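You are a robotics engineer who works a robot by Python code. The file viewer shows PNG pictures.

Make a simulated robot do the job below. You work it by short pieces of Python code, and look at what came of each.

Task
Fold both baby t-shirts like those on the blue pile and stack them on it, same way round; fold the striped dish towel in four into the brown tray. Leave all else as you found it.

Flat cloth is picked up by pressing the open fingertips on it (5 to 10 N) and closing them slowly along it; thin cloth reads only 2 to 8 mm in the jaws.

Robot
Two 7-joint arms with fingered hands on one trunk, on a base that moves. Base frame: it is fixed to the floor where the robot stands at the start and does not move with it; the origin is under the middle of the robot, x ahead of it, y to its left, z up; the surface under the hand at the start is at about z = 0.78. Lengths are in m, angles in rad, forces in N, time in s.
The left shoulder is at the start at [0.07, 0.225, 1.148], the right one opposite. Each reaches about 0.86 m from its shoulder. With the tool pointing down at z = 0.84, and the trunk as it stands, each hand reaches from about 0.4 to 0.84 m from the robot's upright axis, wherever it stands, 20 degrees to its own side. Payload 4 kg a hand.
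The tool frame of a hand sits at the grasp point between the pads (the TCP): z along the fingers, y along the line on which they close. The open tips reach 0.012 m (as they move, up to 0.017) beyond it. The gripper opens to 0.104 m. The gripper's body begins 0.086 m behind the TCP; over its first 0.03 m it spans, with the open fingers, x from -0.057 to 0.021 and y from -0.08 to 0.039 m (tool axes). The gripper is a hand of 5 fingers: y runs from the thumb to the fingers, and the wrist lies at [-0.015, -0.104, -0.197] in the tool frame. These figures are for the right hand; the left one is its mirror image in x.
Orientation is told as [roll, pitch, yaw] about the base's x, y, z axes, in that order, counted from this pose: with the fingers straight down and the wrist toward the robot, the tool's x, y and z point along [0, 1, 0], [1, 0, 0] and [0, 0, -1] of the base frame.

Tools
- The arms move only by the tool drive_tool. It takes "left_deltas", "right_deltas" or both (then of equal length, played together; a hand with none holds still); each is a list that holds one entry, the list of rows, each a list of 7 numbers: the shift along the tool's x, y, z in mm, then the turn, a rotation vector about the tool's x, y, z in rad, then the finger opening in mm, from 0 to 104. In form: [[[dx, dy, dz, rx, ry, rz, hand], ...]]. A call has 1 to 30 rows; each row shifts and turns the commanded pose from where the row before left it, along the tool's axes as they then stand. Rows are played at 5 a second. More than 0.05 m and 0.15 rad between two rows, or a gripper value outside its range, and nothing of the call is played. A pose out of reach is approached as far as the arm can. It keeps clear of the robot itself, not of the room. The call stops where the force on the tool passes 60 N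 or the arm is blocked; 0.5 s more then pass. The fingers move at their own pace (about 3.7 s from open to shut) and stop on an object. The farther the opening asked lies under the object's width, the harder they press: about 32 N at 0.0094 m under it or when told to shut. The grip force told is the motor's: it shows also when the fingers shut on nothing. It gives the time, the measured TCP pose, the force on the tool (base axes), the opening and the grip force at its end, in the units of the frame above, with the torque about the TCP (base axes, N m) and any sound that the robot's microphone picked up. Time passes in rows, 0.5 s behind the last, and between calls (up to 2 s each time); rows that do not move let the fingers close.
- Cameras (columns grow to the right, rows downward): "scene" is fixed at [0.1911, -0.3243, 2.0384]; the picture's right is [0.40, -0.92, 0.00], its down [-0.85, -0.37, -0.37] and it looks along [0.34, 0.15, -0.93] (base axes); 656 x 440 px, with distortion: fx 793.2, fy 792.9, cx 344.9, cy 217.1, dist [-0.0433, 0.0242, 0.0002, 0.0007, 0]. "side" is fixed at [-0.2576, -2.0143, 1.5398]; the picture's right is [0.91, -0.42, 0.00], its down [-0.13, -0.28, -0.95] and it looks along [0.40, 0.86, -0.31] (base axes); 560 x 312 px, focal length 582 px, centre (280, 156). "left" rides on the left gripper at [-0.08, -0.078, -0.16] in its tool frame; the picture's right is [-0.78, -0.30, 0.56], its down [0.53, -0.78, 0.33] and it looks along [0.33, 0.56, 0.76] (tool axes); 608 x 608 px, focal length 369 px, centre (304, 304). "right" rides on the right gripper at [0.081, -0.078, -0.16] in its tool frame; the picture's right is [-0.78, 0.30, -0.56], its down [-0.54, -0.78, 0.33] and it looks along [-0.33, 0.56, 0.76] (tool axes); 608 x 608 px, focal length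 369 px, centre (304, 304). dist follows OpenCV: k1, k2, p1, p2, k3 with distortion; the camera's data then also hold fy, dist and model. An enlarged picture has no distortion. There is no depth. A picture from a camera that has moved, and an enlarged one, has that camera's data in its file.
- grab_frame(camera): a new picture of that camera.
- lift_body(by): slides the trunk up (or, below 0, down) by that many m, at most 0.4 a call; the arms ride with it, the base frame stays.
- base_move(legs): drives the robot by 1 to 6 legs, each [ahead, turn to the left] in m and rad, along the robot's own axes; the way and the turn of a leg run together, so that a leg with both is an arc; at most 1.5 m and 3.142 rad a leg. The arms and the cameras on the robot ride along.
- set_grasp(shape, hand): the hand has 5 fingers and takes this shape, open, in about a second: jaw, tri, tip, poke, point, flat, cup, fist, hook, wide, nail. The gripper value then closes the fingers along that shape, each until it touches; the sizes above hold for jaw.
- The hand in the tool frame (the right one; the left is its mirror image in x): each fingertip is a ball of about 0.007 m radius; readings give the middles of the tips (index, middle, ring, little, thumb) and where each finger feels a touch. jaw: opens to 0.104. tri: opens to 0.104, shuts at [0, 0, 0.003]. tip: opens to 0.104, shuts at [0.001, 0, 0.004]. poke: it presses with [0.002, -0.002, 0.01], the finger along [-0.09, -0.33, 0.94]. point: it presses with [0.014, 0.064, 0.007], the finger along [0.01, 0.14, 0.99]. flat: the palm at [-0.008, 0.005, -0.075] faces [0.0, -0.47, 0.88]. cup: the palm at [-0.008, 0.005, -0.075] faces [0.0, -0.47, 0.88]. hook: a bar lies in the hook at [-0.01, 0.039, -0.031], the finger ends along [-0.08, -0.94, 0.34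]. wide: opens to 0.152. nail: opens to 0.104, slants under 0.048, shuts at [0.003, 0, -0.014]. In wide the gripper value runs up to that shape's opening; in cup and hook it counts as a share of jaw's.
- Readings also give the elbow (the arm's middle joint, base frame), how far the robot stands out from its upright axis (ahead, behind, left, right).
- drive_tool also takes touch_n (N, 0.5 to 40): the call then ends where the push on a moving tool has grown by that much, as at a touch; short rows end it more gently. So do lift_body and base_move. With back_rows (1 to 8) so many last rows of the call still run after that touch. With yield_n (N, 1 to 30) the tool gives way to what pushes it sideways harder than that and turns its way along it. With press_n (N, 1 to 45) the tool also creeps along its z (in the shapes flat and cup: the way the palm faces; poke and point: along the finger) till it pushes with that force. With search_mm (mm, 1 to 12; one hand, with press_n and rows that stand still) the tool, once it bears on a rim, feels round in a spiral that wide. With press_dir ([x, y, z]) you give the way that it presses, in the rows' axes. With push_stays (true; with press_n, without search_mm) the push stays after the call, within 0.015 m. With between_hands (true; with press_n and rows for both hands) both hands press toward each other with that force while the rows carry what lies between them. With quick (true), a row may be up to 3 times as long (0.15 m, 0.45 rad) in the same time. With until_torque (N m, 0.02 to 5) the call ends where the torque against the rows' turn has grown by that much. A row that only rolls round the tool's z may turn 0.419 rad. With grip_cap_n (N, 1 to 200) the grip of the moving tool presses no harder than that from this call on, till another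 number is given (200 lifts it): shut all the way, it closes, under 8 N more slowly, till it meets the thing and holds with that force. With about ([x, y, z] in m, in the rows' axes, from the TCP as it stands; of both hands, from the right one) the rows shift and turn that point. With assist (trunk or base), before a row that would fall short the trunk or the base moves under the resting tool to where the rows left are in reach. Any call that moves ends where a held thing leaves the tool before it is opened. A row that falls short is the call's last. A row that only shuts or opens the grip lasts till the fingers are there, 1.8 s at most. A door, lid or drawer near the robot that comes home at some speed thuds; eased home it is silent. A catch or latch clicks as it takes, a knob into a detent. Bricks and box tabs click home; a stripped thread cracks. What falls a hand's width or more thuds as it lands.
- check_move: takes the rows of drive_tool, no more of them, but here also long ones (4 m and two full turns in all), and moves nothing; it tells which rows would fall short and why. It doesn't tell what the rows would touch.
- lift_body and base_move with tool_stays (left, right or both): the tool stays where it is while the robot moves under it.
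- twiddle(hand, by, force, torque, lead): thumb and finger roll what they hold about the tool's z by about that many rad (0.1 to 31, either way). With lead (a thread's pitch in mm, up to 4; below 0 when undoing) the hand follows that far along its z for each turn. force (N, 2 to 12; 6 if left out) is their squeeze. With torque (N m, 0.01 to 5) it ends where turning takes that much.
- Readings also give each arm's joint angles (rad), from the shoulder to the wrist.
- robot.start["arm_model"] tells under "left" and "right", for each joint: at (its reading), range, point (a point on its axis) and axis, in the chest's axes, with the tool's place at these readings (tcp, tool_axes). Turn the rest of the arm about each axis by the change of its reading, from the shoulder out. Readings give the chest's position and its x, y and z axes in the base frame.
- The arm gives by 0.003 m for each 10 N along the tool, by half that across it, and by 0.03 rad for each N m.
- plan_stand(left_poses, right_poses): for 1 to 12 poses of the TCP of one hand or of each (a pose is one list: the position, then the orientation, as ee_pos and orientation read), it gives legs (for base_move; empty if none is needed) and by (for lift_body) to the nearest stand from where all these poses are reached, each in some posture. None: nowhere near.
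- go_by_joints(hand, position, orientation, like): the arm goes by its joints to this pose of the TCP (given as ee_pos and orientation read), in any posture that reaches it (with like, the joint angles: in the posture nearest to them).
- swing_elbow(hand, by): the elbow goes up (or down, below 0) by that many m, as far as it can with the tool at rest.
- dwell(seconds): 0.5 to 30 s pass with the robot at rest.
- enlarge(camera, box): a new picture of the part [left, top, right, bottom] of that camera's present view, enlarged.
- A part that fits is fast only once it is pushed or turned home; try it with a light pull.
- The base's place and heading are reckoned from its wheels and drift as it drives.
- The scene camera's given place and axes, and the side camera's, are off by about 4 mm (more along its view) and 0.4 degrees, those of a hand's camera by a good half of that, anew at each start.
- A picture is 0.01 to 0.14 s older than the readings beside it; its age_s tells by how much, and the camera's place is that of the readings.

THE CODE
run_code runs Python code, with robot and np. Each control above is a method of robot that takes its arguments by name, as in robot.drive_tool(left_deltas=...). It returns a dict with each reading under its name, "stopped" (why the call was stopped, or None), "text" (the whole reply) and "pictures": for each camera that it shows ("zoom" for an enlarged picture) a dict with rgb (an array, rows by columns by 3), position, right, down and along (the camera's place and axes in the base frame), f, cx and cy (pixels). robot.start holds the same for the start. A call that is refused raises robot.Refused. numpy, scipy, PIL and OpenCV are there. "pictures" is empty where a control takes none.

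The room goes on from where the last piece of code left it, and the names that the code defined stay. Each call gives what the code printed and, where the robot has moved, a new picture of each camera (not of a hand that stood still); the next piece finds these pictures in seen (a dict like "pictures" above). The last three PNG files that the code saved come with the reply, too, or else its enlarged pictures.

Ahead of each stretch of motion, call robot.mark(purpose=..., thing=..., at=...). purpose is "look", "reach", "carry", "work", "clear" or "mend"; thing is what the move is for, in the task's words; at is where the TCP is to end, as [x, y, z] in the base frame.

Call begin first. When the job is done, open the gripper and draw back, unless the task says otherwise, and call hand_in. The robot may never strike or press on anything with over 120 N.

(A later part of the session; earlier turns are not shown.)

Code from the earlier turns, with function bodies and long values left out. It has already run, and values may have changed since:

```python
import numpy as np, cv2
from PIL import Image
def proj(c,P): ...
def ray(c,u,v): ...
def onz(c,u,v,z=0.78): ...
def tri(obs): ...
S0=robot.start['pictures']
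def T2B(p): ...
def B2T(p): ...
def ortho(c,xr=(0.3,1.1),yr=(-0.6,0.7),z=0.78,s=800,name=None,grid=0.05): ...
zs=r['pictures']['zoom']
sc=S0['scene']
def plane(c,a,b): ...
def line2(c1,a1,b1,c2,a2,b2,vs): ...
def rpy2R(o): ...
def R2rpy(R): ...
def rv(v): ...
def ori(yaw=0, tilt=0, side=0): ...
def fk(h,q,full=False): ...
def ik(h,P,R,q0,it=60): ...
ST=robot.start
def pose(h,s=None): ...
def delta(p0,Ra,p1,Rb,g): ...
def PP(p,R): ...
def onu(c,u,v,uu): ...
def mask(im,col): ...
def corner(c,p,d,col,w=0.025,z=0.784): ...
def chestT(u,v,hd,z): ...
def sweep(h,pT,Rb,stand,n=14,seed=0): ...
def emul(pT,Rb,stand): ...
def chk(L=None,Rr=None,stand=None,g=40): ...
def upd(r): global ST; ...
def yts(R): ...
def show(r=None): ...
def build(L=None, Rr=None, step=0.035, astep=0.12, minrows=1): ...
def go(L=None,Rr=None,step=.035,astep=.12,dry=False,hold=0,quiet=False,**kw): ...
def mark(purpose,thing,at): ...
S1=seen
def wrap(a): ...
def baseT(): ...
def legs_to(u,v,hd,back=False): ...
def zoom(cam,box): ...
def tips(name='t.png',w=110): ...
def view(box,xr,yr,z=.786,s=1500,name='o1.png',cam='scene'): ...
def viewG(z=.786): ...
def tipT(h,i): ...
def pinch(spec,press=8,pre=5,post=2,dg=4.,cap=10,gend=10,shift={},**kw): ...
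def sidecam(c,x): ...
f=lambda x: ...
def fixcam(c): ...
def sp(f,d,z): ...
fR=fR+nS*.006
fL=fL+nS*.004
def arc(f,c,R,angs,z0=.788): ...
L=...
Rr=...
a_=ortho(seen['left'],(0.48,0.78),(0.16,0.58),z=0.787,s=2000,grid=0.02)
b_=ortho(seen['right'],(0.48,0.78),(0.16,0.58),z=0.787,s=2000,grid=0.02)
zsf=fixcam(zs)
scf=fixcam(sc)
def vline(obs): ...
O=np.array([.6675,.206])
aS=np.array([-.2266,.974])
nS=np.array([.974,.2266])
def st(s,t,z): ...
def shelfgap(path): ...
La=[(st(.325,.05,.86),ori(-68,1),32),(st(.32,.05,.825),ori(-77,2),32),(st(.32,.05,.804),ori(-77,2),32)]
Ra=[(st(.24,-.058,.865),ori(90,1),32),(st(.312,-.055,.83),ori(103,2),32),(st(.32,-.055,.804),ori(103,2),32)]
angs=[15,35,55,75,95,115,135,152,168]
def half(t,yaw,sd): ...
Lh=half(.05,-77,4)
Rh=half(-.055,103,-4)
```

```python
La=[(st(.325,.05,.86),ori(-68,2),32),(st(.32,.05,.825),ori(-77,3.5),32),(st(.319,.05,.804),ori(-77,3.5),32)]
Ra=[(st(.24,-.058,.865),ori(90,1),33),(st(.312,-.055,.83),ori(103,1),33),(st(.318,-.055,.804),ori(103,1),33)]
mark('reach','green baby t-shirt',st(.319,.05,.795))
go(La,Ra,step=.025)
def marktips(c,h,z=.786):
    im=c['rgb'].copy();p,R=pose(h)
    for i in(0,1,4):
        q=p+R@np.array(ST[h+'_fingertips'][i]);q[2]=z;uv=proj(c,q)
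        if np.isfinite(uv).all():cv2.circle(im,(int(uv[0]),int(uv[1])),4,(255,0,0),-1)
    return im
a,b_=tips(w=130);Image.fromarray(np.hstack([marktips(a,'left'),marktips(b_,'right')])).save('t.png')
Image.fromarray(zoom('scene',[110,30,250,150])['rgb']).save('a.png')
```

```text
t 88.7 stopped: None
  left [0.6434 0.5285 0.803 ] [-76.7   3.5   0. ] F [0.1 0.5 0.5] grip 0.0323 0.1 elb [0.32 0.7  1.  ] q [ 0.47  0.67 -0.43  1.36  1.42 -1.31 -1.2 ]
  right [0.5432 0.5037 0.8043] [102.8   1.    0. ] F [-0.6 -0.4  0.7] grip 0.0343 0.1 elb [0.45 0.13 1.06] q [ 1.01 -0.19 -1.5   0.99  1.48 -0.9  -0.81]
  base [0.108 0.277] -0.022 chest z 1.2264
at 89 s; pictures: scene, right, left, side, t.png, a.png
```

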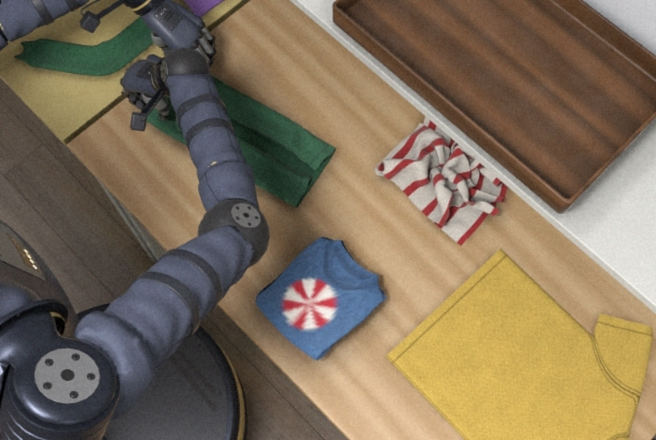

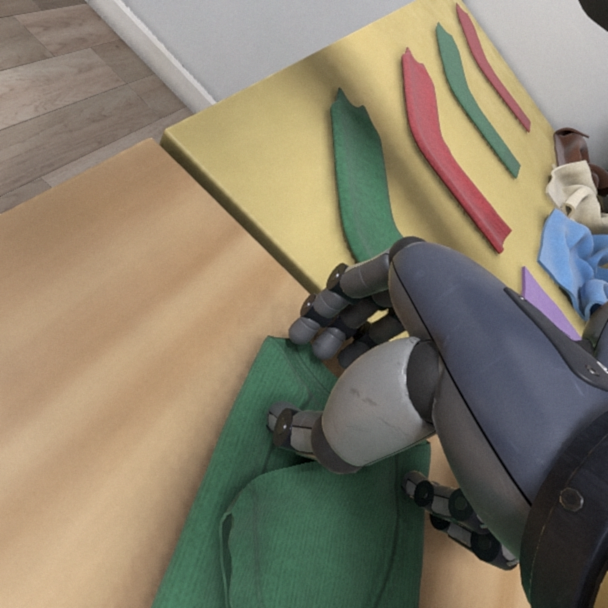

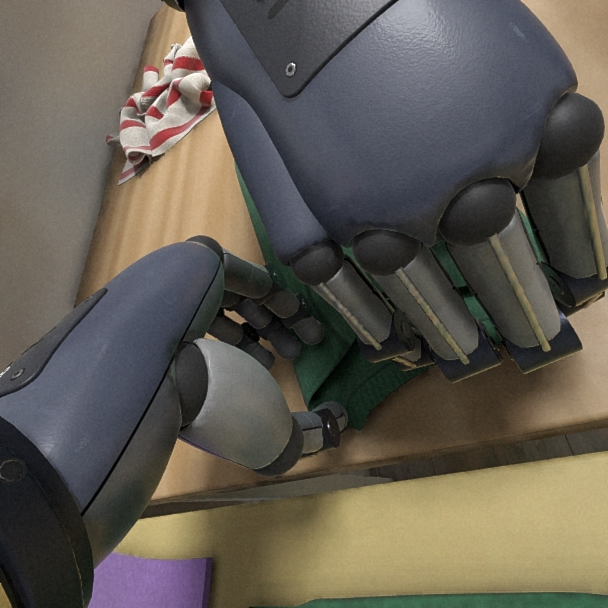

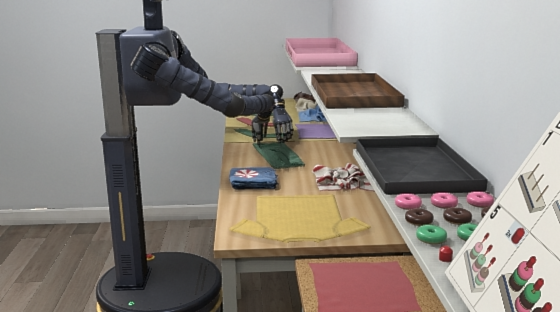

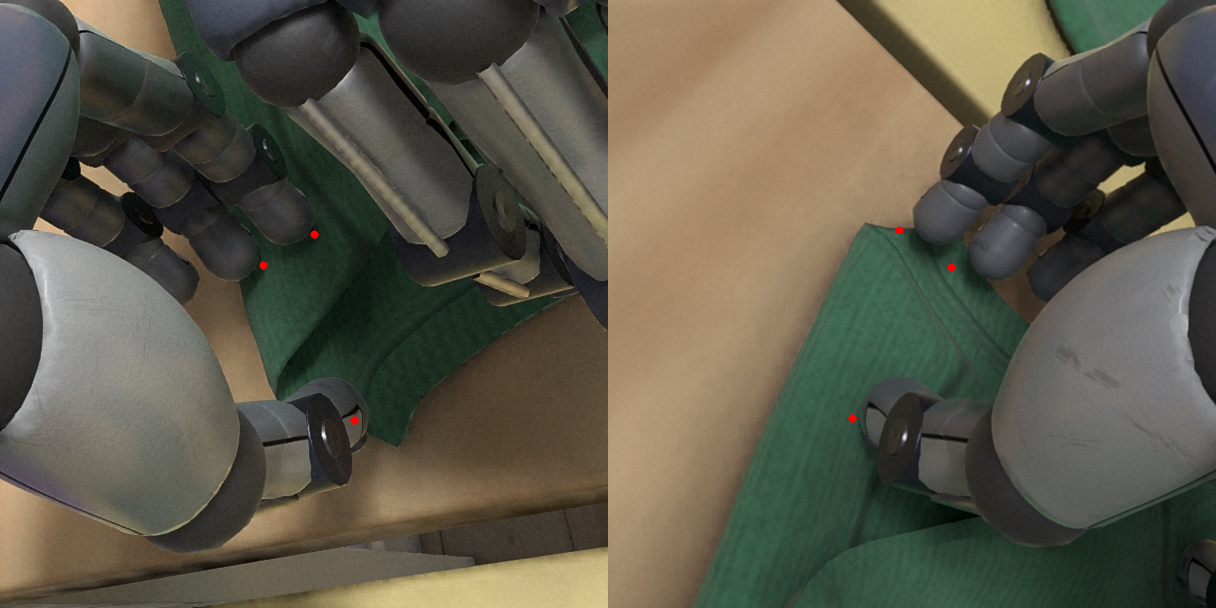

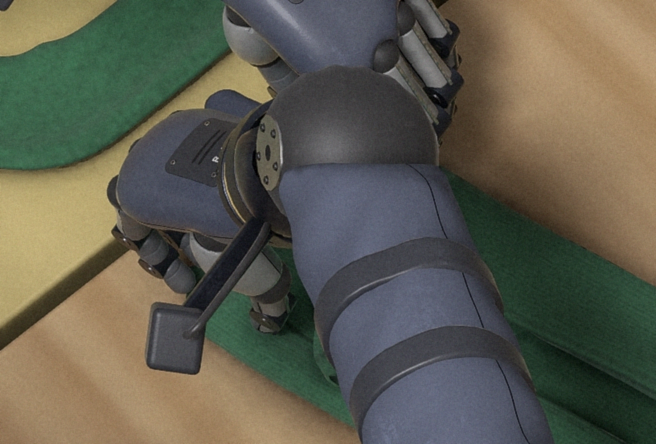

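```python
mark('work','green baby t-shirt',st(.025,.05,.816))
pinch({'left':1,'right':-1.6},shift={'right':[*(-.002*aS),0]})
a,b_=tips(w=130)
OFF={}
def sT(h):
    p=B2T(pose(h)[0]);return round(float((p[:2]-O)@aS),4),round(float((p[:2]-O)@nS),4),round(p[2],4)
print(sT('left'),sT('right'))
up=.005  # the commanded pose sits this much under the measured one after a press
def half(t,yaw,sd,angs,dz=0): return [(st(.166+.139*np.cos(np.radians(a)),t,.789+dz+.134*np.sin(np.radians(a))),ori(yaw,0,sd*min(1,a/90)*(1 if a<160 else 0)),0) for a in angs]
go(half(.05,-77,4,[10,22,36,50],up),half(-.055,103,-4,[10,22,36,50],up),step=.018)
c_,d_=tips(w=200)
Image.fromarray(np.vstack([np.hstack([a['rgb'],b_['rgb']]),np.hstack([c_['rgb'],d_['rgb']])])).save('t.png')
b_=zoom('side',[230,110,330,175]);Image.fromarray(b_['rgb']).save('b.png')
```

```text
t 92.0 stopped: None
  left [0.6463 0.5158 0.793 ] [-76.7   3.8   0.2] F [-2.2  1.3  9.2] grip 0.0116 10.1 elb [0.33 0.69 0.99] q [ 0.47  0.64 -0.44  1.33  1.4  -1.29 -1.22]
  right [0.5467 0.4852 0.7922] [102.8   1.3  -0.2] F [1.  0.5 7.9] grip 0.0135 10.4 elb [0.45 0.11 1.05] q [ 0.99 -0.14 -1.49  1.01  1.48 -0.9  -0.85]
  base [0.108 0.277] -0.022 chest z 1.2265
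left [[-0.0062, 0.011, 0.0031], [0.0112, 0.0101, 0.0032], [0.027, 0.0083, 0.0007], [0.0426, 0.0102, -0.0122], [-0.0012, -0.0078, 0.0007]]
right [[0.005, 0.0117, 0.0026], [-0.0104, 0.0123, 0.0028], [-0.0277, 0.0089, -0.0003], [-0.0422, 0.0105, -0.0112], [0.0002, -0.0049, -0.0002]]
(0.3066, 0.0496, np.float64(0.793)) (0.2993, -0.0544, np.float64(0.7922))
t 94.3 stopped: None
  left [0.6586 0.4665 0.8922] [-76.8  -0.4   2.2] F [-2.9 -0.3 -0.6] grip 0.0099 9.6 elb [0.36 0.68 1.02] q [ 0.62  0.63 -0.5   1.57  1.29 -1.42 -0.88]
  right [0.557  0.4411 0.8921] [ 1.03e+02 -1.00e-01 -1.90e+00] F [-0.2  0.7  2.2] grip 0.004 9.8 elb [0.48 0.05 1.1 ] q [ 1.17  0.04 -1.47  1.36  1.5  -1.   -0.64]
  base [0.108 0.277] -0.022 chest z 1.2281
at 95 s; pictures: scene, right, left, side, t.png, b.png
```

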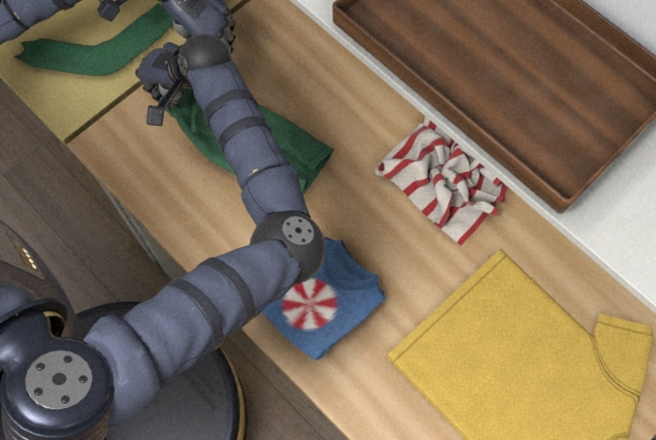

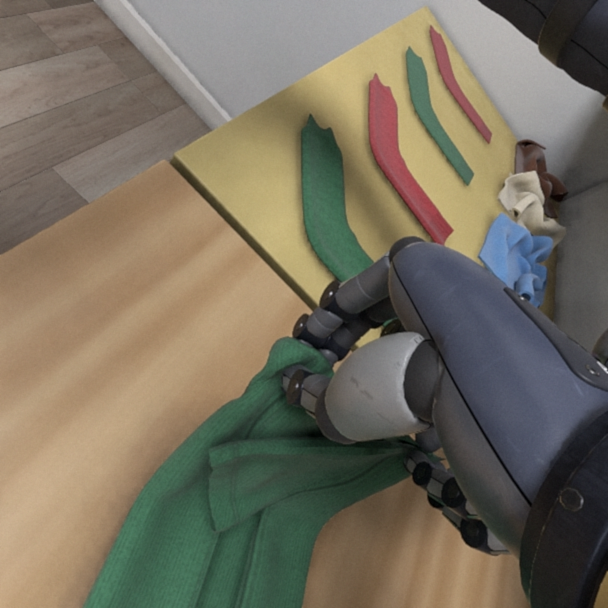

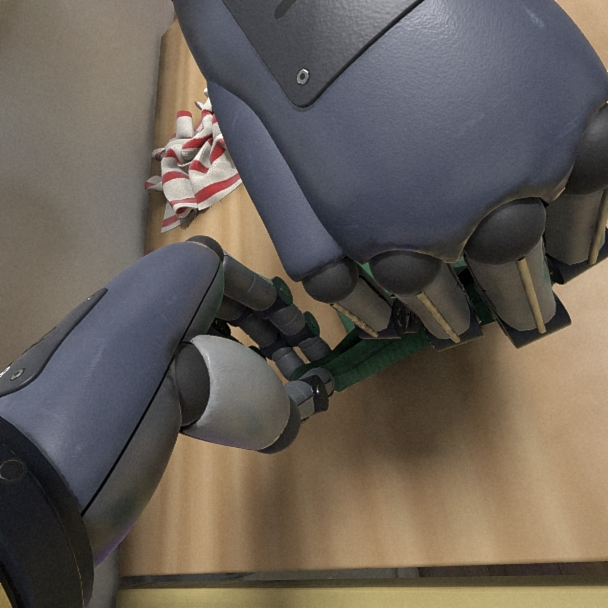

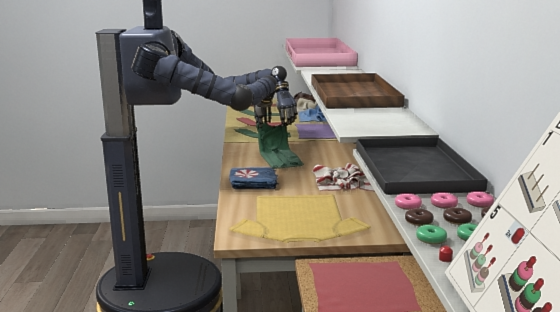

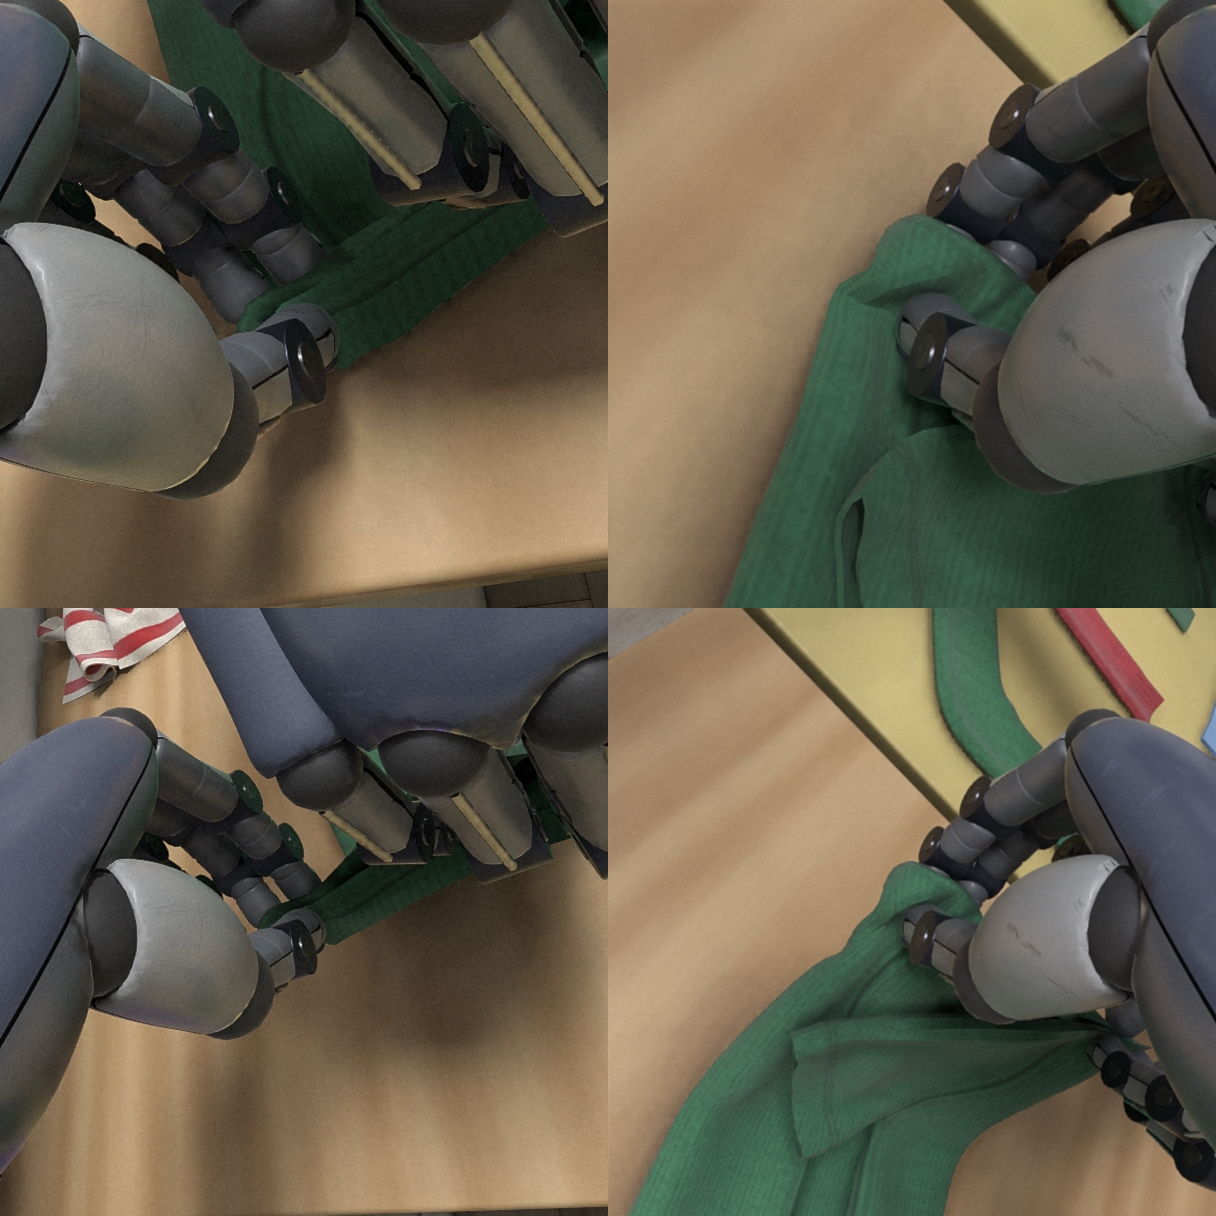

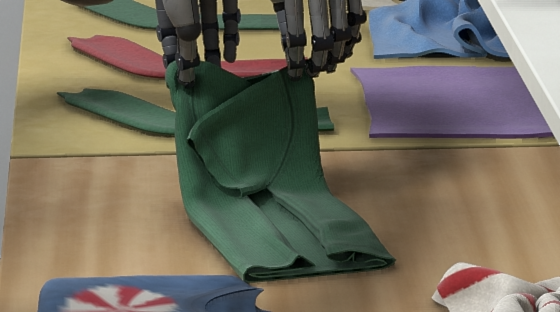

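```python
angs=[65,80,95,110,125,140,153,163]
Lh=half(.05,-77,4,angs)+[(st(.029,.05,.818),ori(-77,0),0)];Rh=half(-.055,103,-4,angs)+[(st(.026,-.055,.818),ori(103,0),0)]
go(Lh,Rh,step=.02)
viewG(.795);tips(w=200);b_=zoom('side',[240,130,320,175]);Image.fromarray(b_['rgb']).resize((1120,624),Image.BICUBIC).save('b.png')
```

```text
t 98.3 stopped: None
  left [0.7089 0.2447 0.8175] [-77.1   0.2   0.1] F [-0.9  0.9  0.5] grip 0.0102 9.6 elb [0.44 0.51 1.01] q [ 0.81  0.09 -0.75  1.03  1.04 -1.18 -0.84]
  right [0.6089 0.2188 0.8177] [103.   -0.   -0.3] F [ 1.5 -1.5  1.7] grip 0.004 10.7 elb [ 0.43 -0.1   1.08] q [ 1.03  0.5  -1.38  1.37  1.71 -1.07 -1.16]
  base [0.108 0.277] -0.022 chest z 1.2273
at 98 s; pictures: scene, right, left, side, o1.png, t.png, b.png
```

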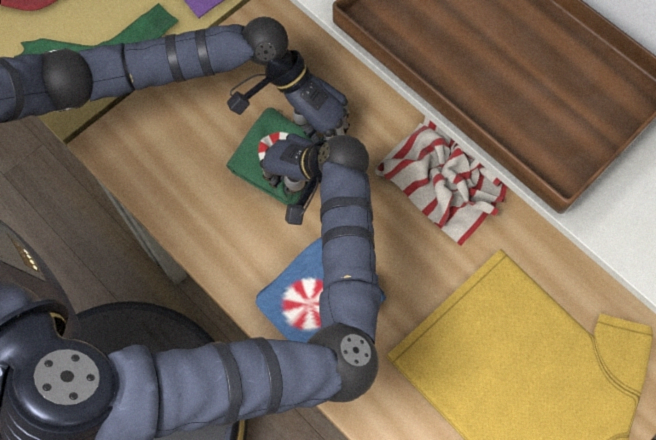

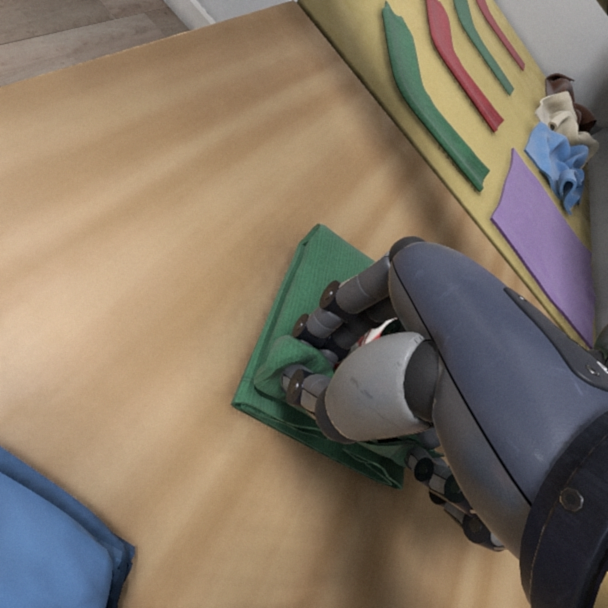

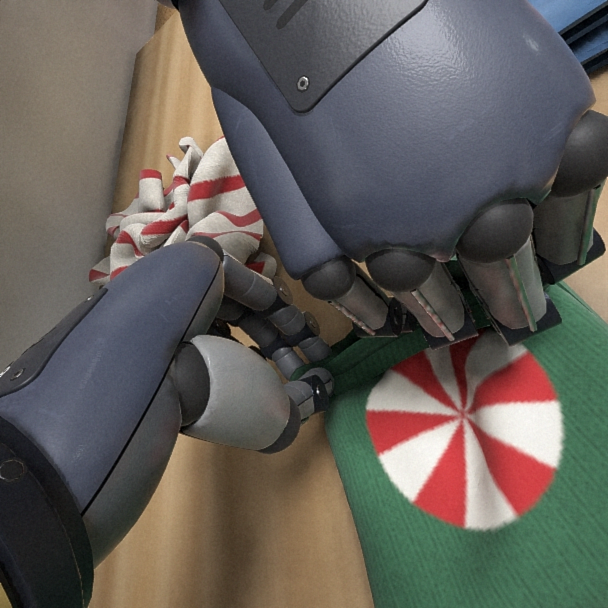

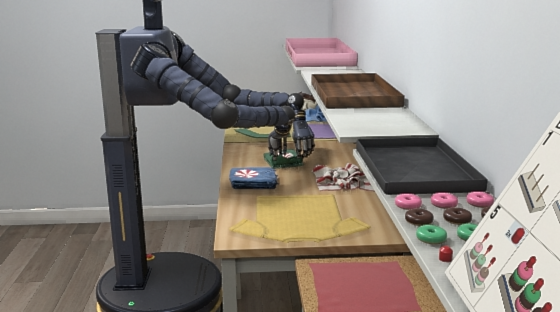

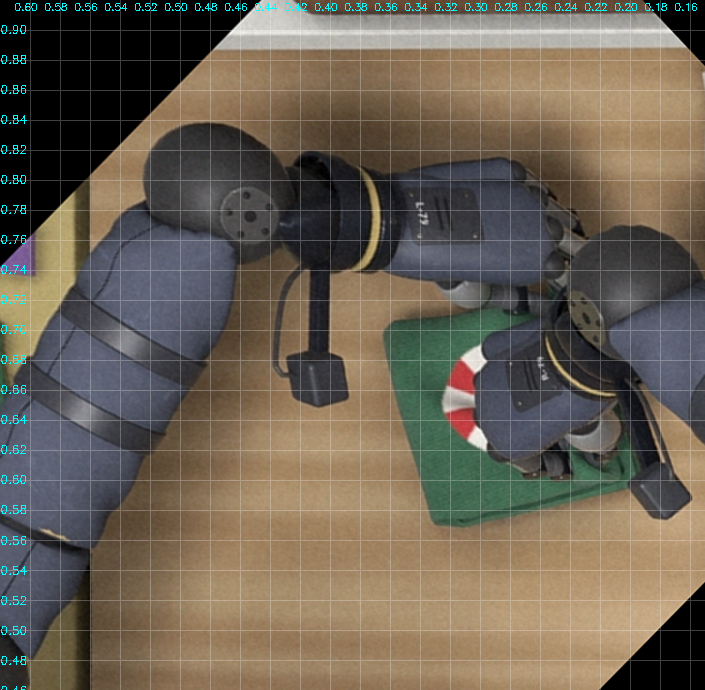

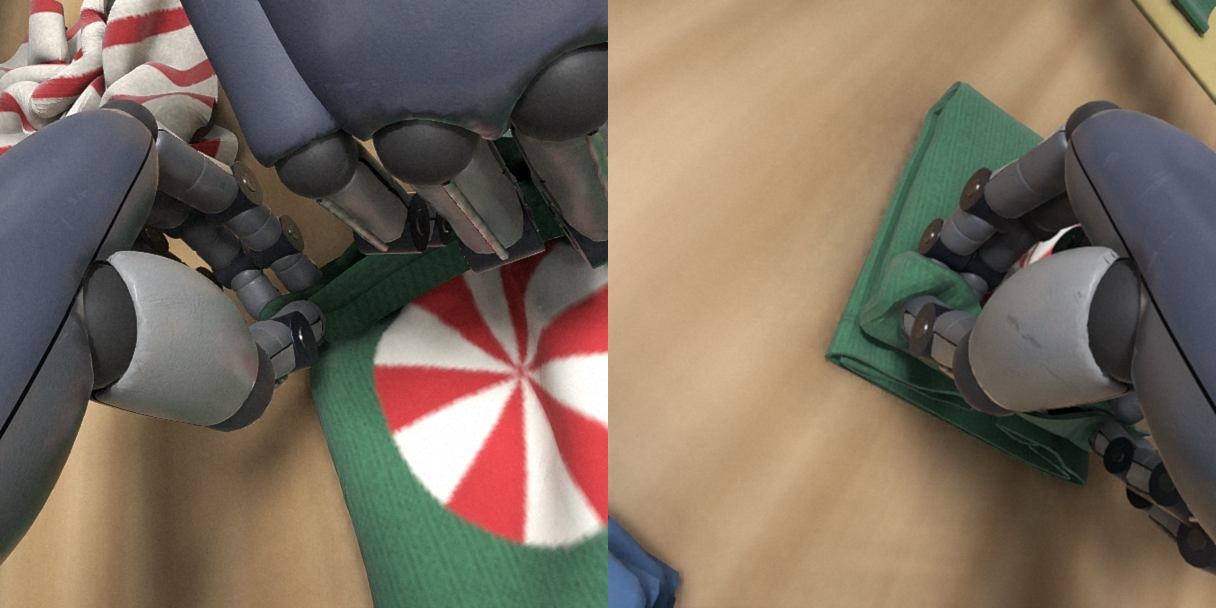

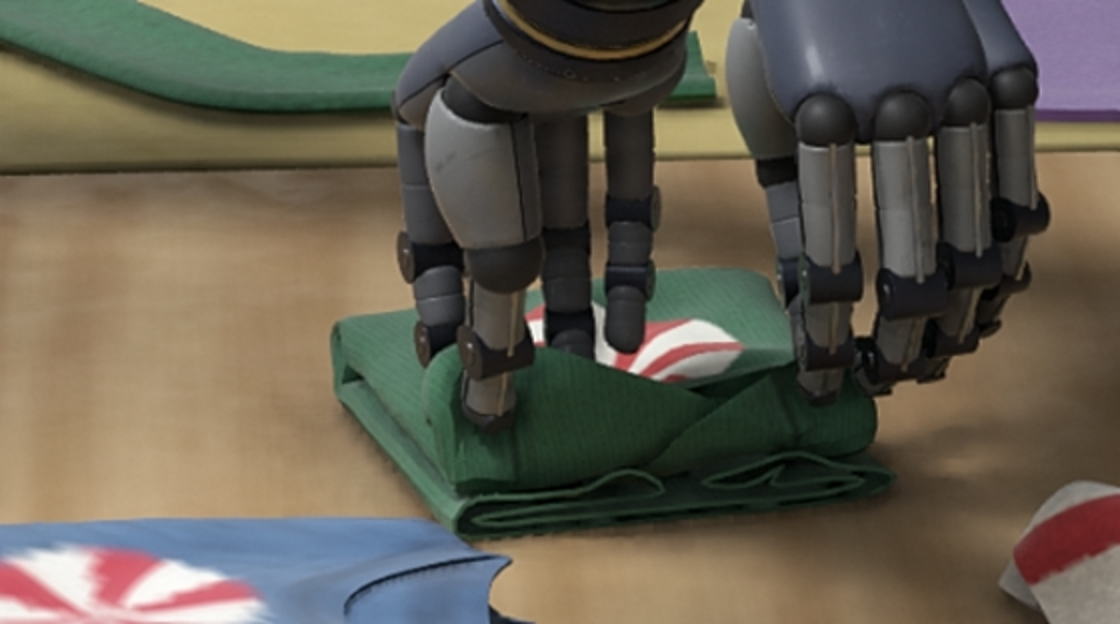

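```python
mark('mend','green baby t-shirt',st(.062,.05,.818))
path=[(.04,.85),(.075,.89),(.125,.918),(.19,.918),(.165,.919),(.135,.913),(.105,.894),(.082,.868),(.068,.84),(.062,.818)]
sd_=[2,4,4,4,4,4,4,3,1,0]
Lh=[(st(s+.001,.05,z),ori(-77,0,k),0) for (s,z),k in zip(path,sd_)];Rh=[(st(s-.002,-.056,z),ori(103,0,-k),0) for (s,z),k in zip(path,sd_)]
go(Lh,Rh,step=.022)
viewG(.795);tips(w=200);b_=zoom('side',[240,130,320,175]);Image.fromarray(b_['rgb']).resize((1120,624),Image.BICUBIC).save('b.png')
```

```text
t 103.5 stopped: None
  left [0.702  0.2792 0.8183] [-77.2  -0.3  -0.1] F [-2.1  0.1  1.2] grip 0.0099 9.4 elb [0.43 0.54 1.  ] q [ 0.78  0.18 -0.73  1.13  1.06 -1.22 -0.84]
  right [0.5993 0.2515 0.8182] [ 1.03e+02 -3.00e-01 -1.00e-01] F [-1.2 -2.   3.1] grip 0.004 10.2 elb [ 0.44 -0.08  1.07] q [ 1.03  0.44 -1.4   1.39  1.66 -1.05 -1.07]
  base [0.108 0.277] -0.022 chest z 1.2263
at 104 s; pictures: scene, right, left, side, o1.png, t.png, b.png
```

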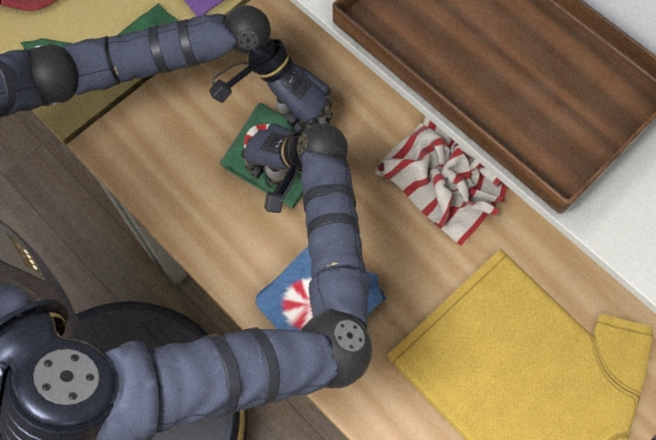

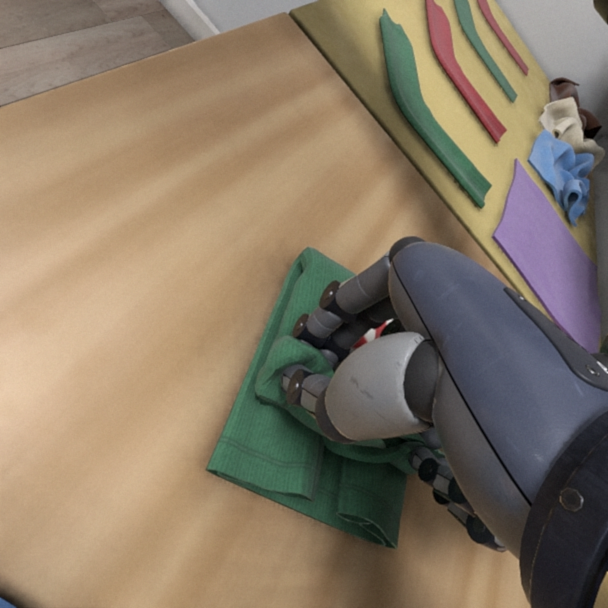

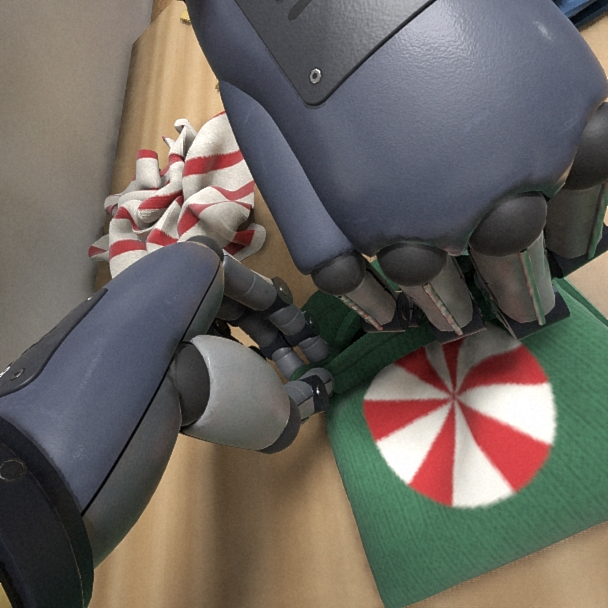

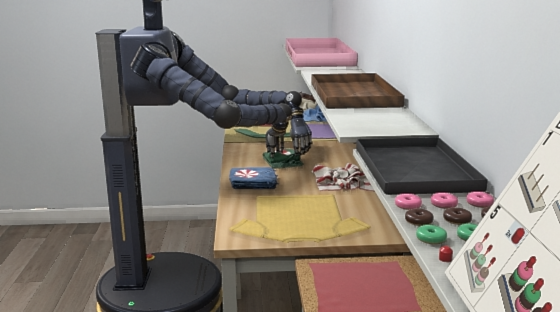

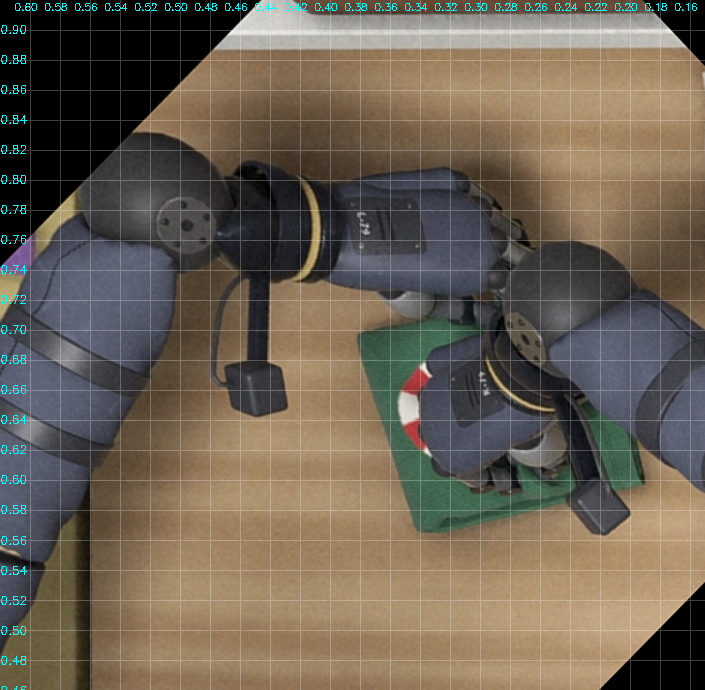

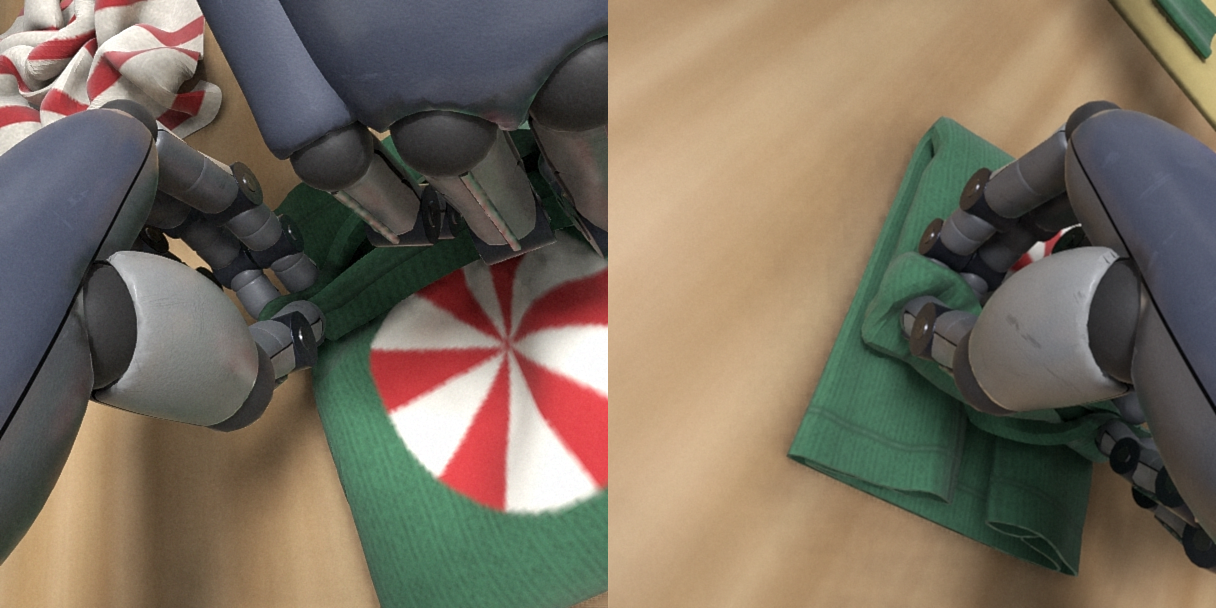

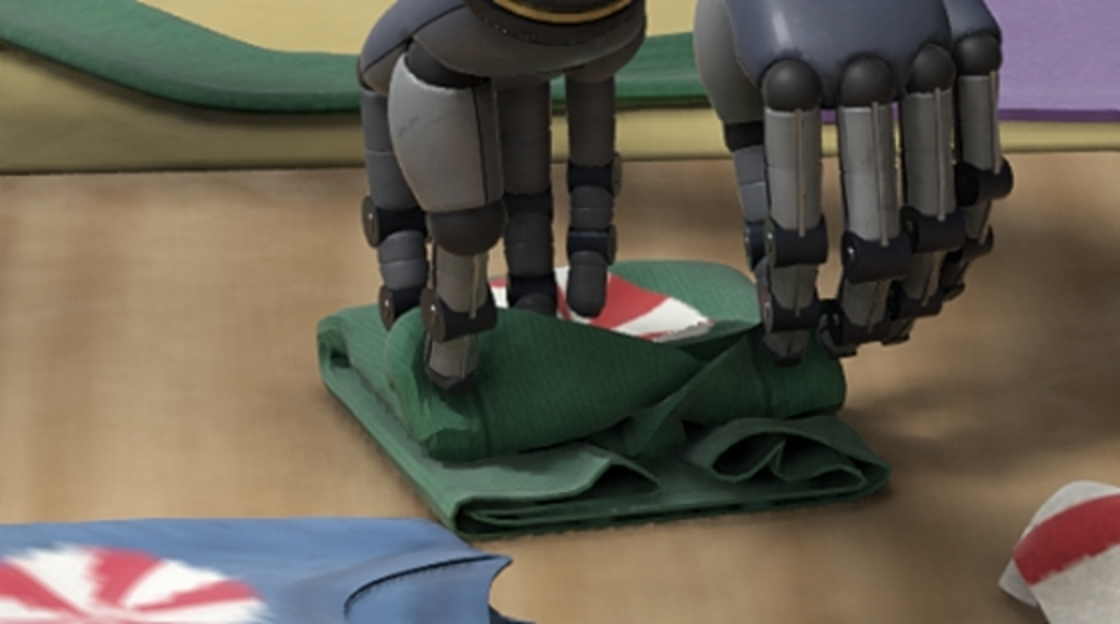

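```python
mark('work','green baby t-shirt',st(-.02,.05,.818))
Lr=[(st(.062,.05,.819),ori(-77,3),14),(st(.061,.05,.8195),ori(-77,7),24),(st(.060,.05,.8195),ori(-77,11),34),(st(.052,.05,.8195),ori(-77,12),38),(st(.02,.05,.819),ori(-77,12),38),(st(-.002,.05,.817),ori(-77,12),38)]
Rr=[(st(.056,-.056,.819),ori(103,-3),14),(st(.052,-.056,.8195),ori(103,-7),24),(st(.048,-.056,.820),ori(103,-11),34),(st(.043,-.056,.820),ori(103,-12),38),(st(.017,-.056,.819),ori(103,-12),38),(st(-.004,-.056,.817),ori(103,-12),38)]
go(Lr,Rr,step=.009,astep=.08)
viewG(.795);tips(w=200);b_=zoom('side',[240,130,320,175]);Image.fromarray(b_['rgb']).resize((1120,624),Image.BICUBIC).save('b.png')
```

```text
t 106.3 stopped: None
  left [0.717  0.2157 0.8167] [-76.8  12.2   0. ] F [-1.4  0.4 -0.1] grip 0.0383 0.0 elb [0.42 0.5  1.  ] q [ 0.76  0.06 -0.65  0.98  1.17 -1.05 -1.01]
  right [0.6145 0.1896 0.8165] [103.1 -11.6   0.2] F [ 0.3 -1.3  2.9] grip 0.038 0.0 elb [ 0.44 -0.09  1.1 ] q [ 1.11  0.5  -1.48  1.41  1.57 -1.12 -1.01]
  base [0.108 0.277] -0.022 chest z 1.2275
at 106 s; pictures: scene, right, left, side, o1.png, t.png, b.png
```

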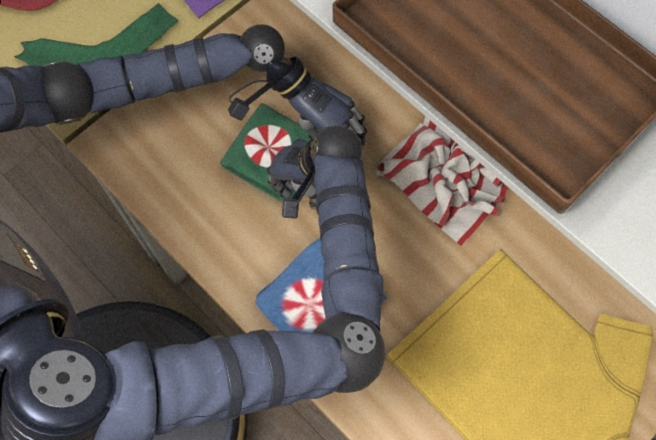

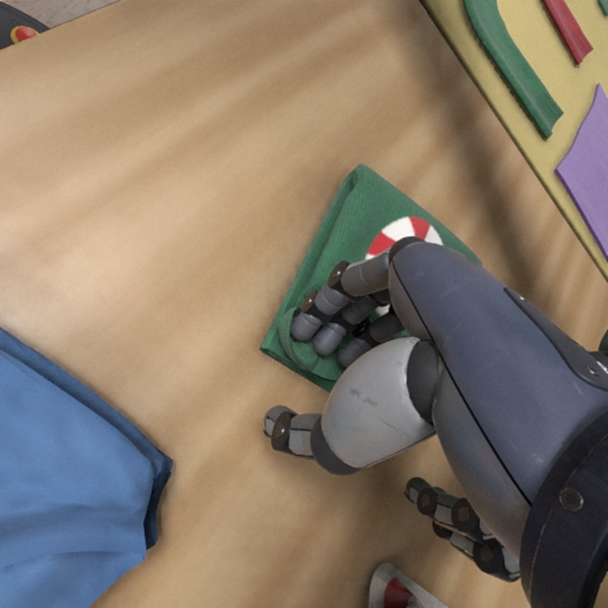

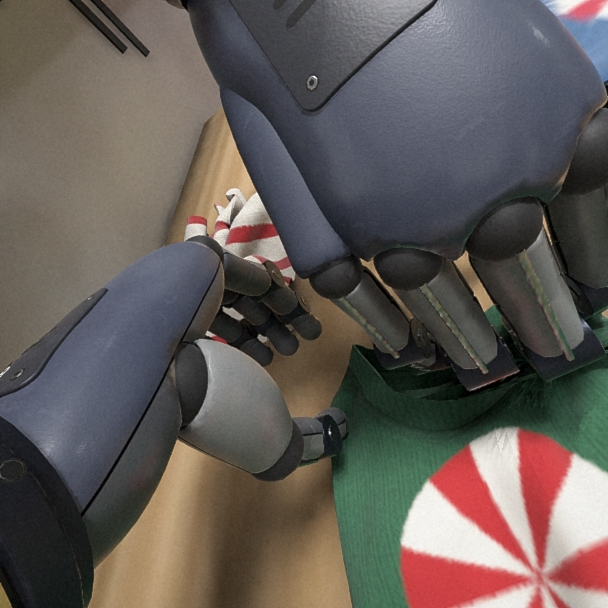

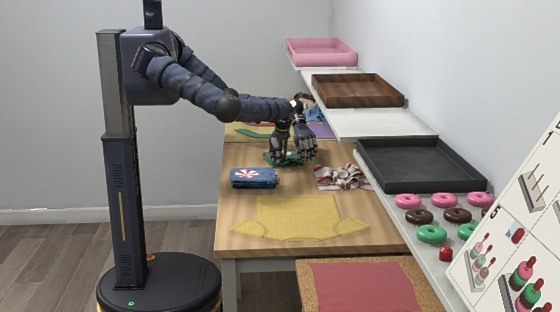

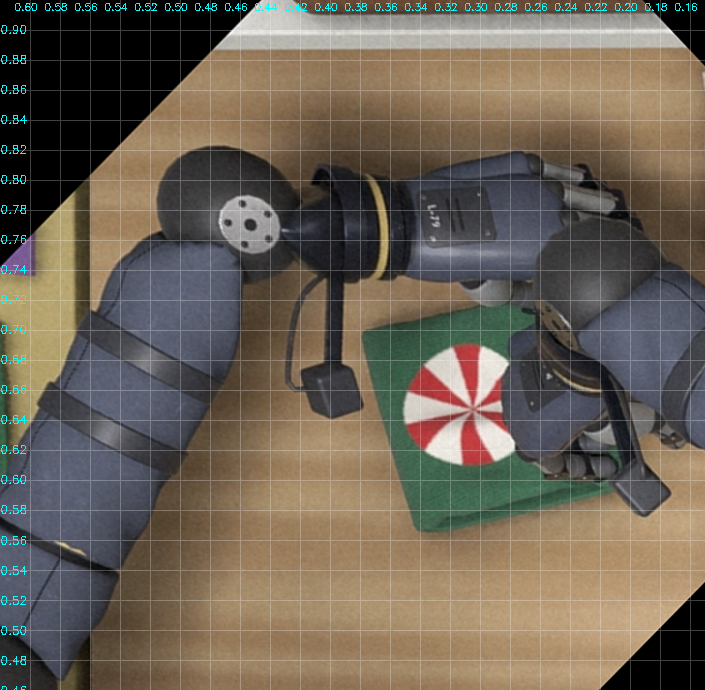

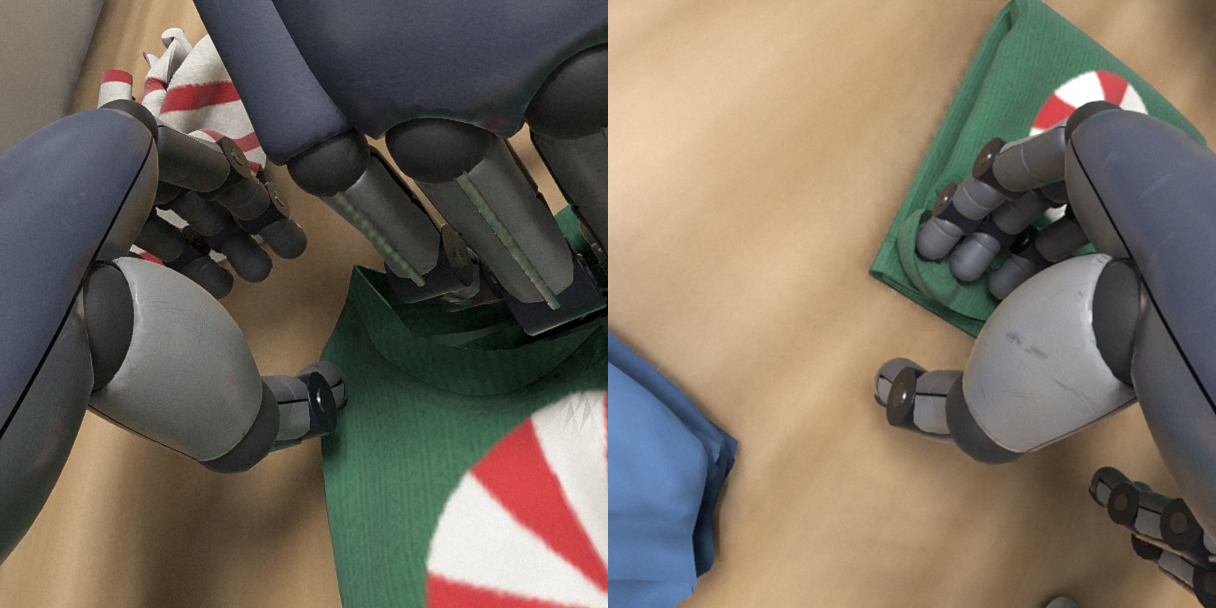

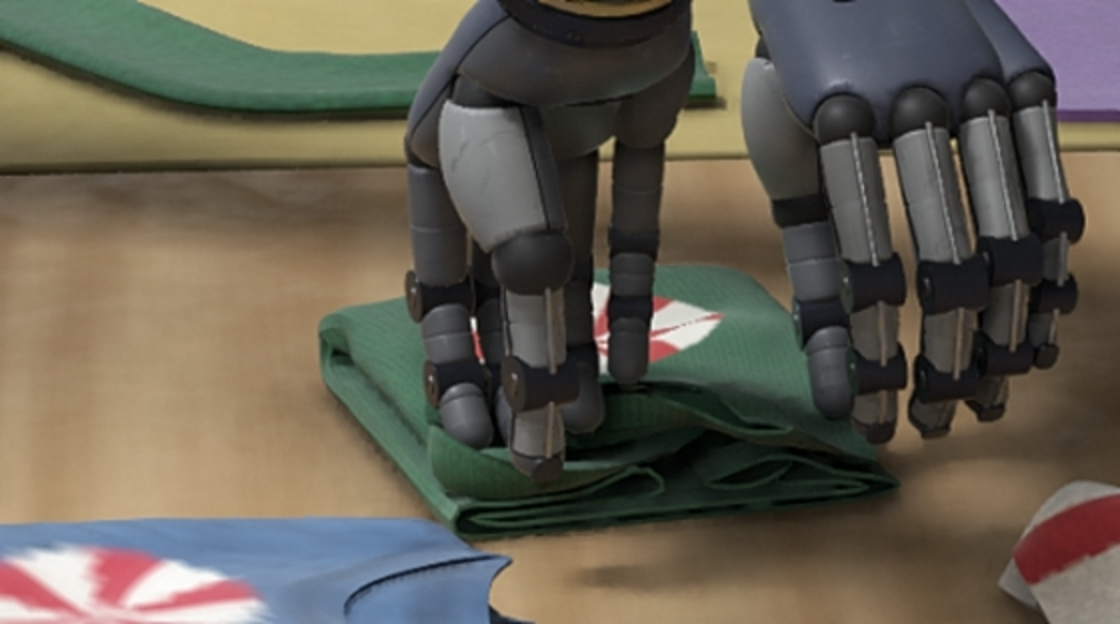

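```python
a=zoom('right',[250,280,390,420]);Image.fromarray(a['rgb']).save('a.png')
b_=zoom('side',[262,148,306,172]);Image.fromarray(b_['rgb']).resize((1120,624),Image.BICUBIC).save('b.png')
c_=zoom('scene',[250,150,330,220]);Image.fromarray(c_['rgb']).save('c.png')
for i in range(5):
    p=tipT('right',i);print(i,round(float((p[:2]-O)@aS),4),round(float((p[:2]-O)@nS),4),round(p[2],4))
```

```text
0 0.0211 -0.0612 0.8076
1 0.0205 -0.0445 0.8071
2 0.0212 -0.0274 0.8106
3 0.0255 -0.0123 0.8227
4 -0.0316 -0.0555 0.8186
at 106 s; pictures: a.png, b.png, c.png
```

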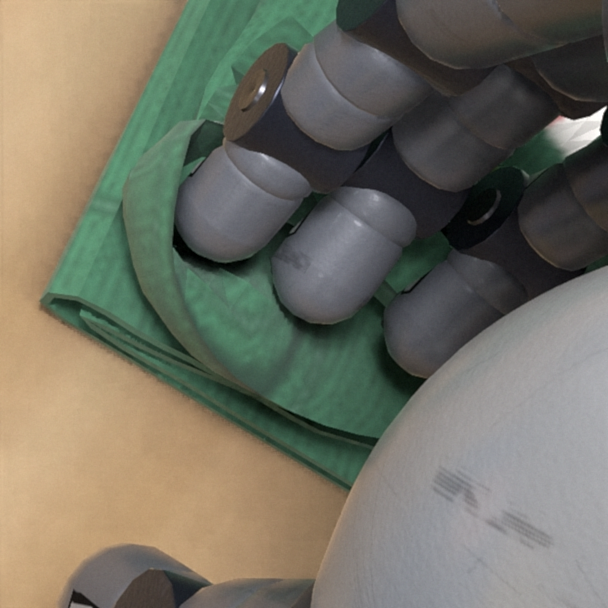

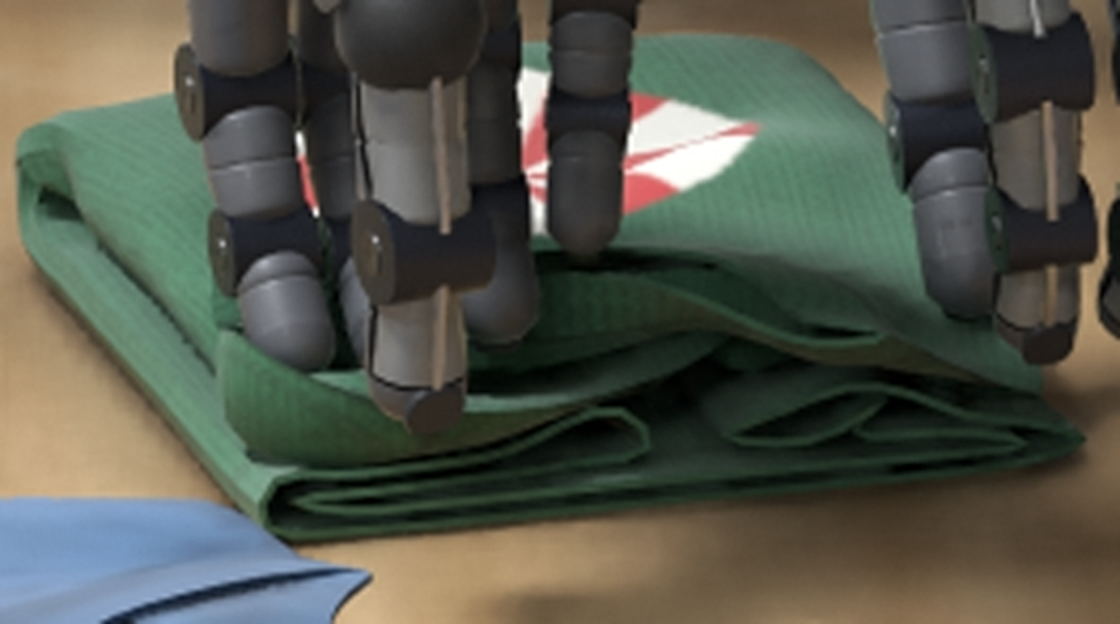

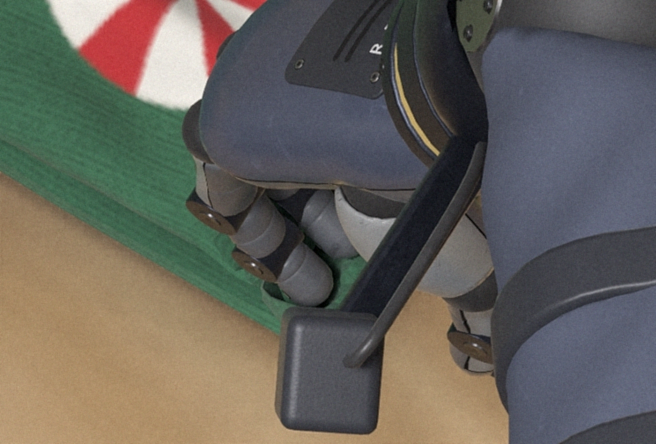

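```python
mark('mend','green baby t-shirt',st(-.045,-.057,.811))
Lr=[(st(.004,.048,.812),ori(-77,12),38),(st(.004,.048,.806),ori(-77,12),38),(st(.004,.048,.804),ori(-77,12),38)]+[(st(.004,.048,.804),ori(-77,12),38)]*3
Rr=[(st(.006,-.057,.823),ori(103,-12),38),(st(.029,-.058,.822),ori(103,-12),38),(st(.029,-.058,.8125),ori(103,-12),38),(st(.0,-.058,.8115),ori(103,-12),38),(st(-.025,-.058,.8105),ori(103,-12),38),(st(-.048,-.058,.809),ori(103,-12),38)]
go(Lr,Rr,step=.008)
a=zoom('right',[220,200,420,400]);Image.fromarray(a['rgb']).save('a.png')
b_=zoom('side',[262,148,306,172]);Image.fromarray(b_['rgb']).resize((1120,624),Image.BICUBIC).save('b.png')
```

```text
t 110.4 stopped: None
  left [0.7133 0.221  0.8046] [-76.7  11.7  -0.3] F [-1.7  0.5  3.2] grip 0.038 0.1 elb [0.42 0.51 0.99] q [ 0.74  0.06 -0.65  0.97  1.17 -1.04 -1.03]
  right [0.6217 0.1466 0.8092] [ 1.029e+02 -1.200e+01 -1.000e-01] F [ 0.8 -1.6  1.8] grip 0.038 0.2 elb [ 0.43 -0.12  1.1 ] q [ 1.11  0.57 -1.49  1.39  1.62 -1.12 -1.11]
  base [0.108 0.277] -0.02 chest z 1.227
at 110 s; pictures: scene, right, left, side, a.png, b.png
```

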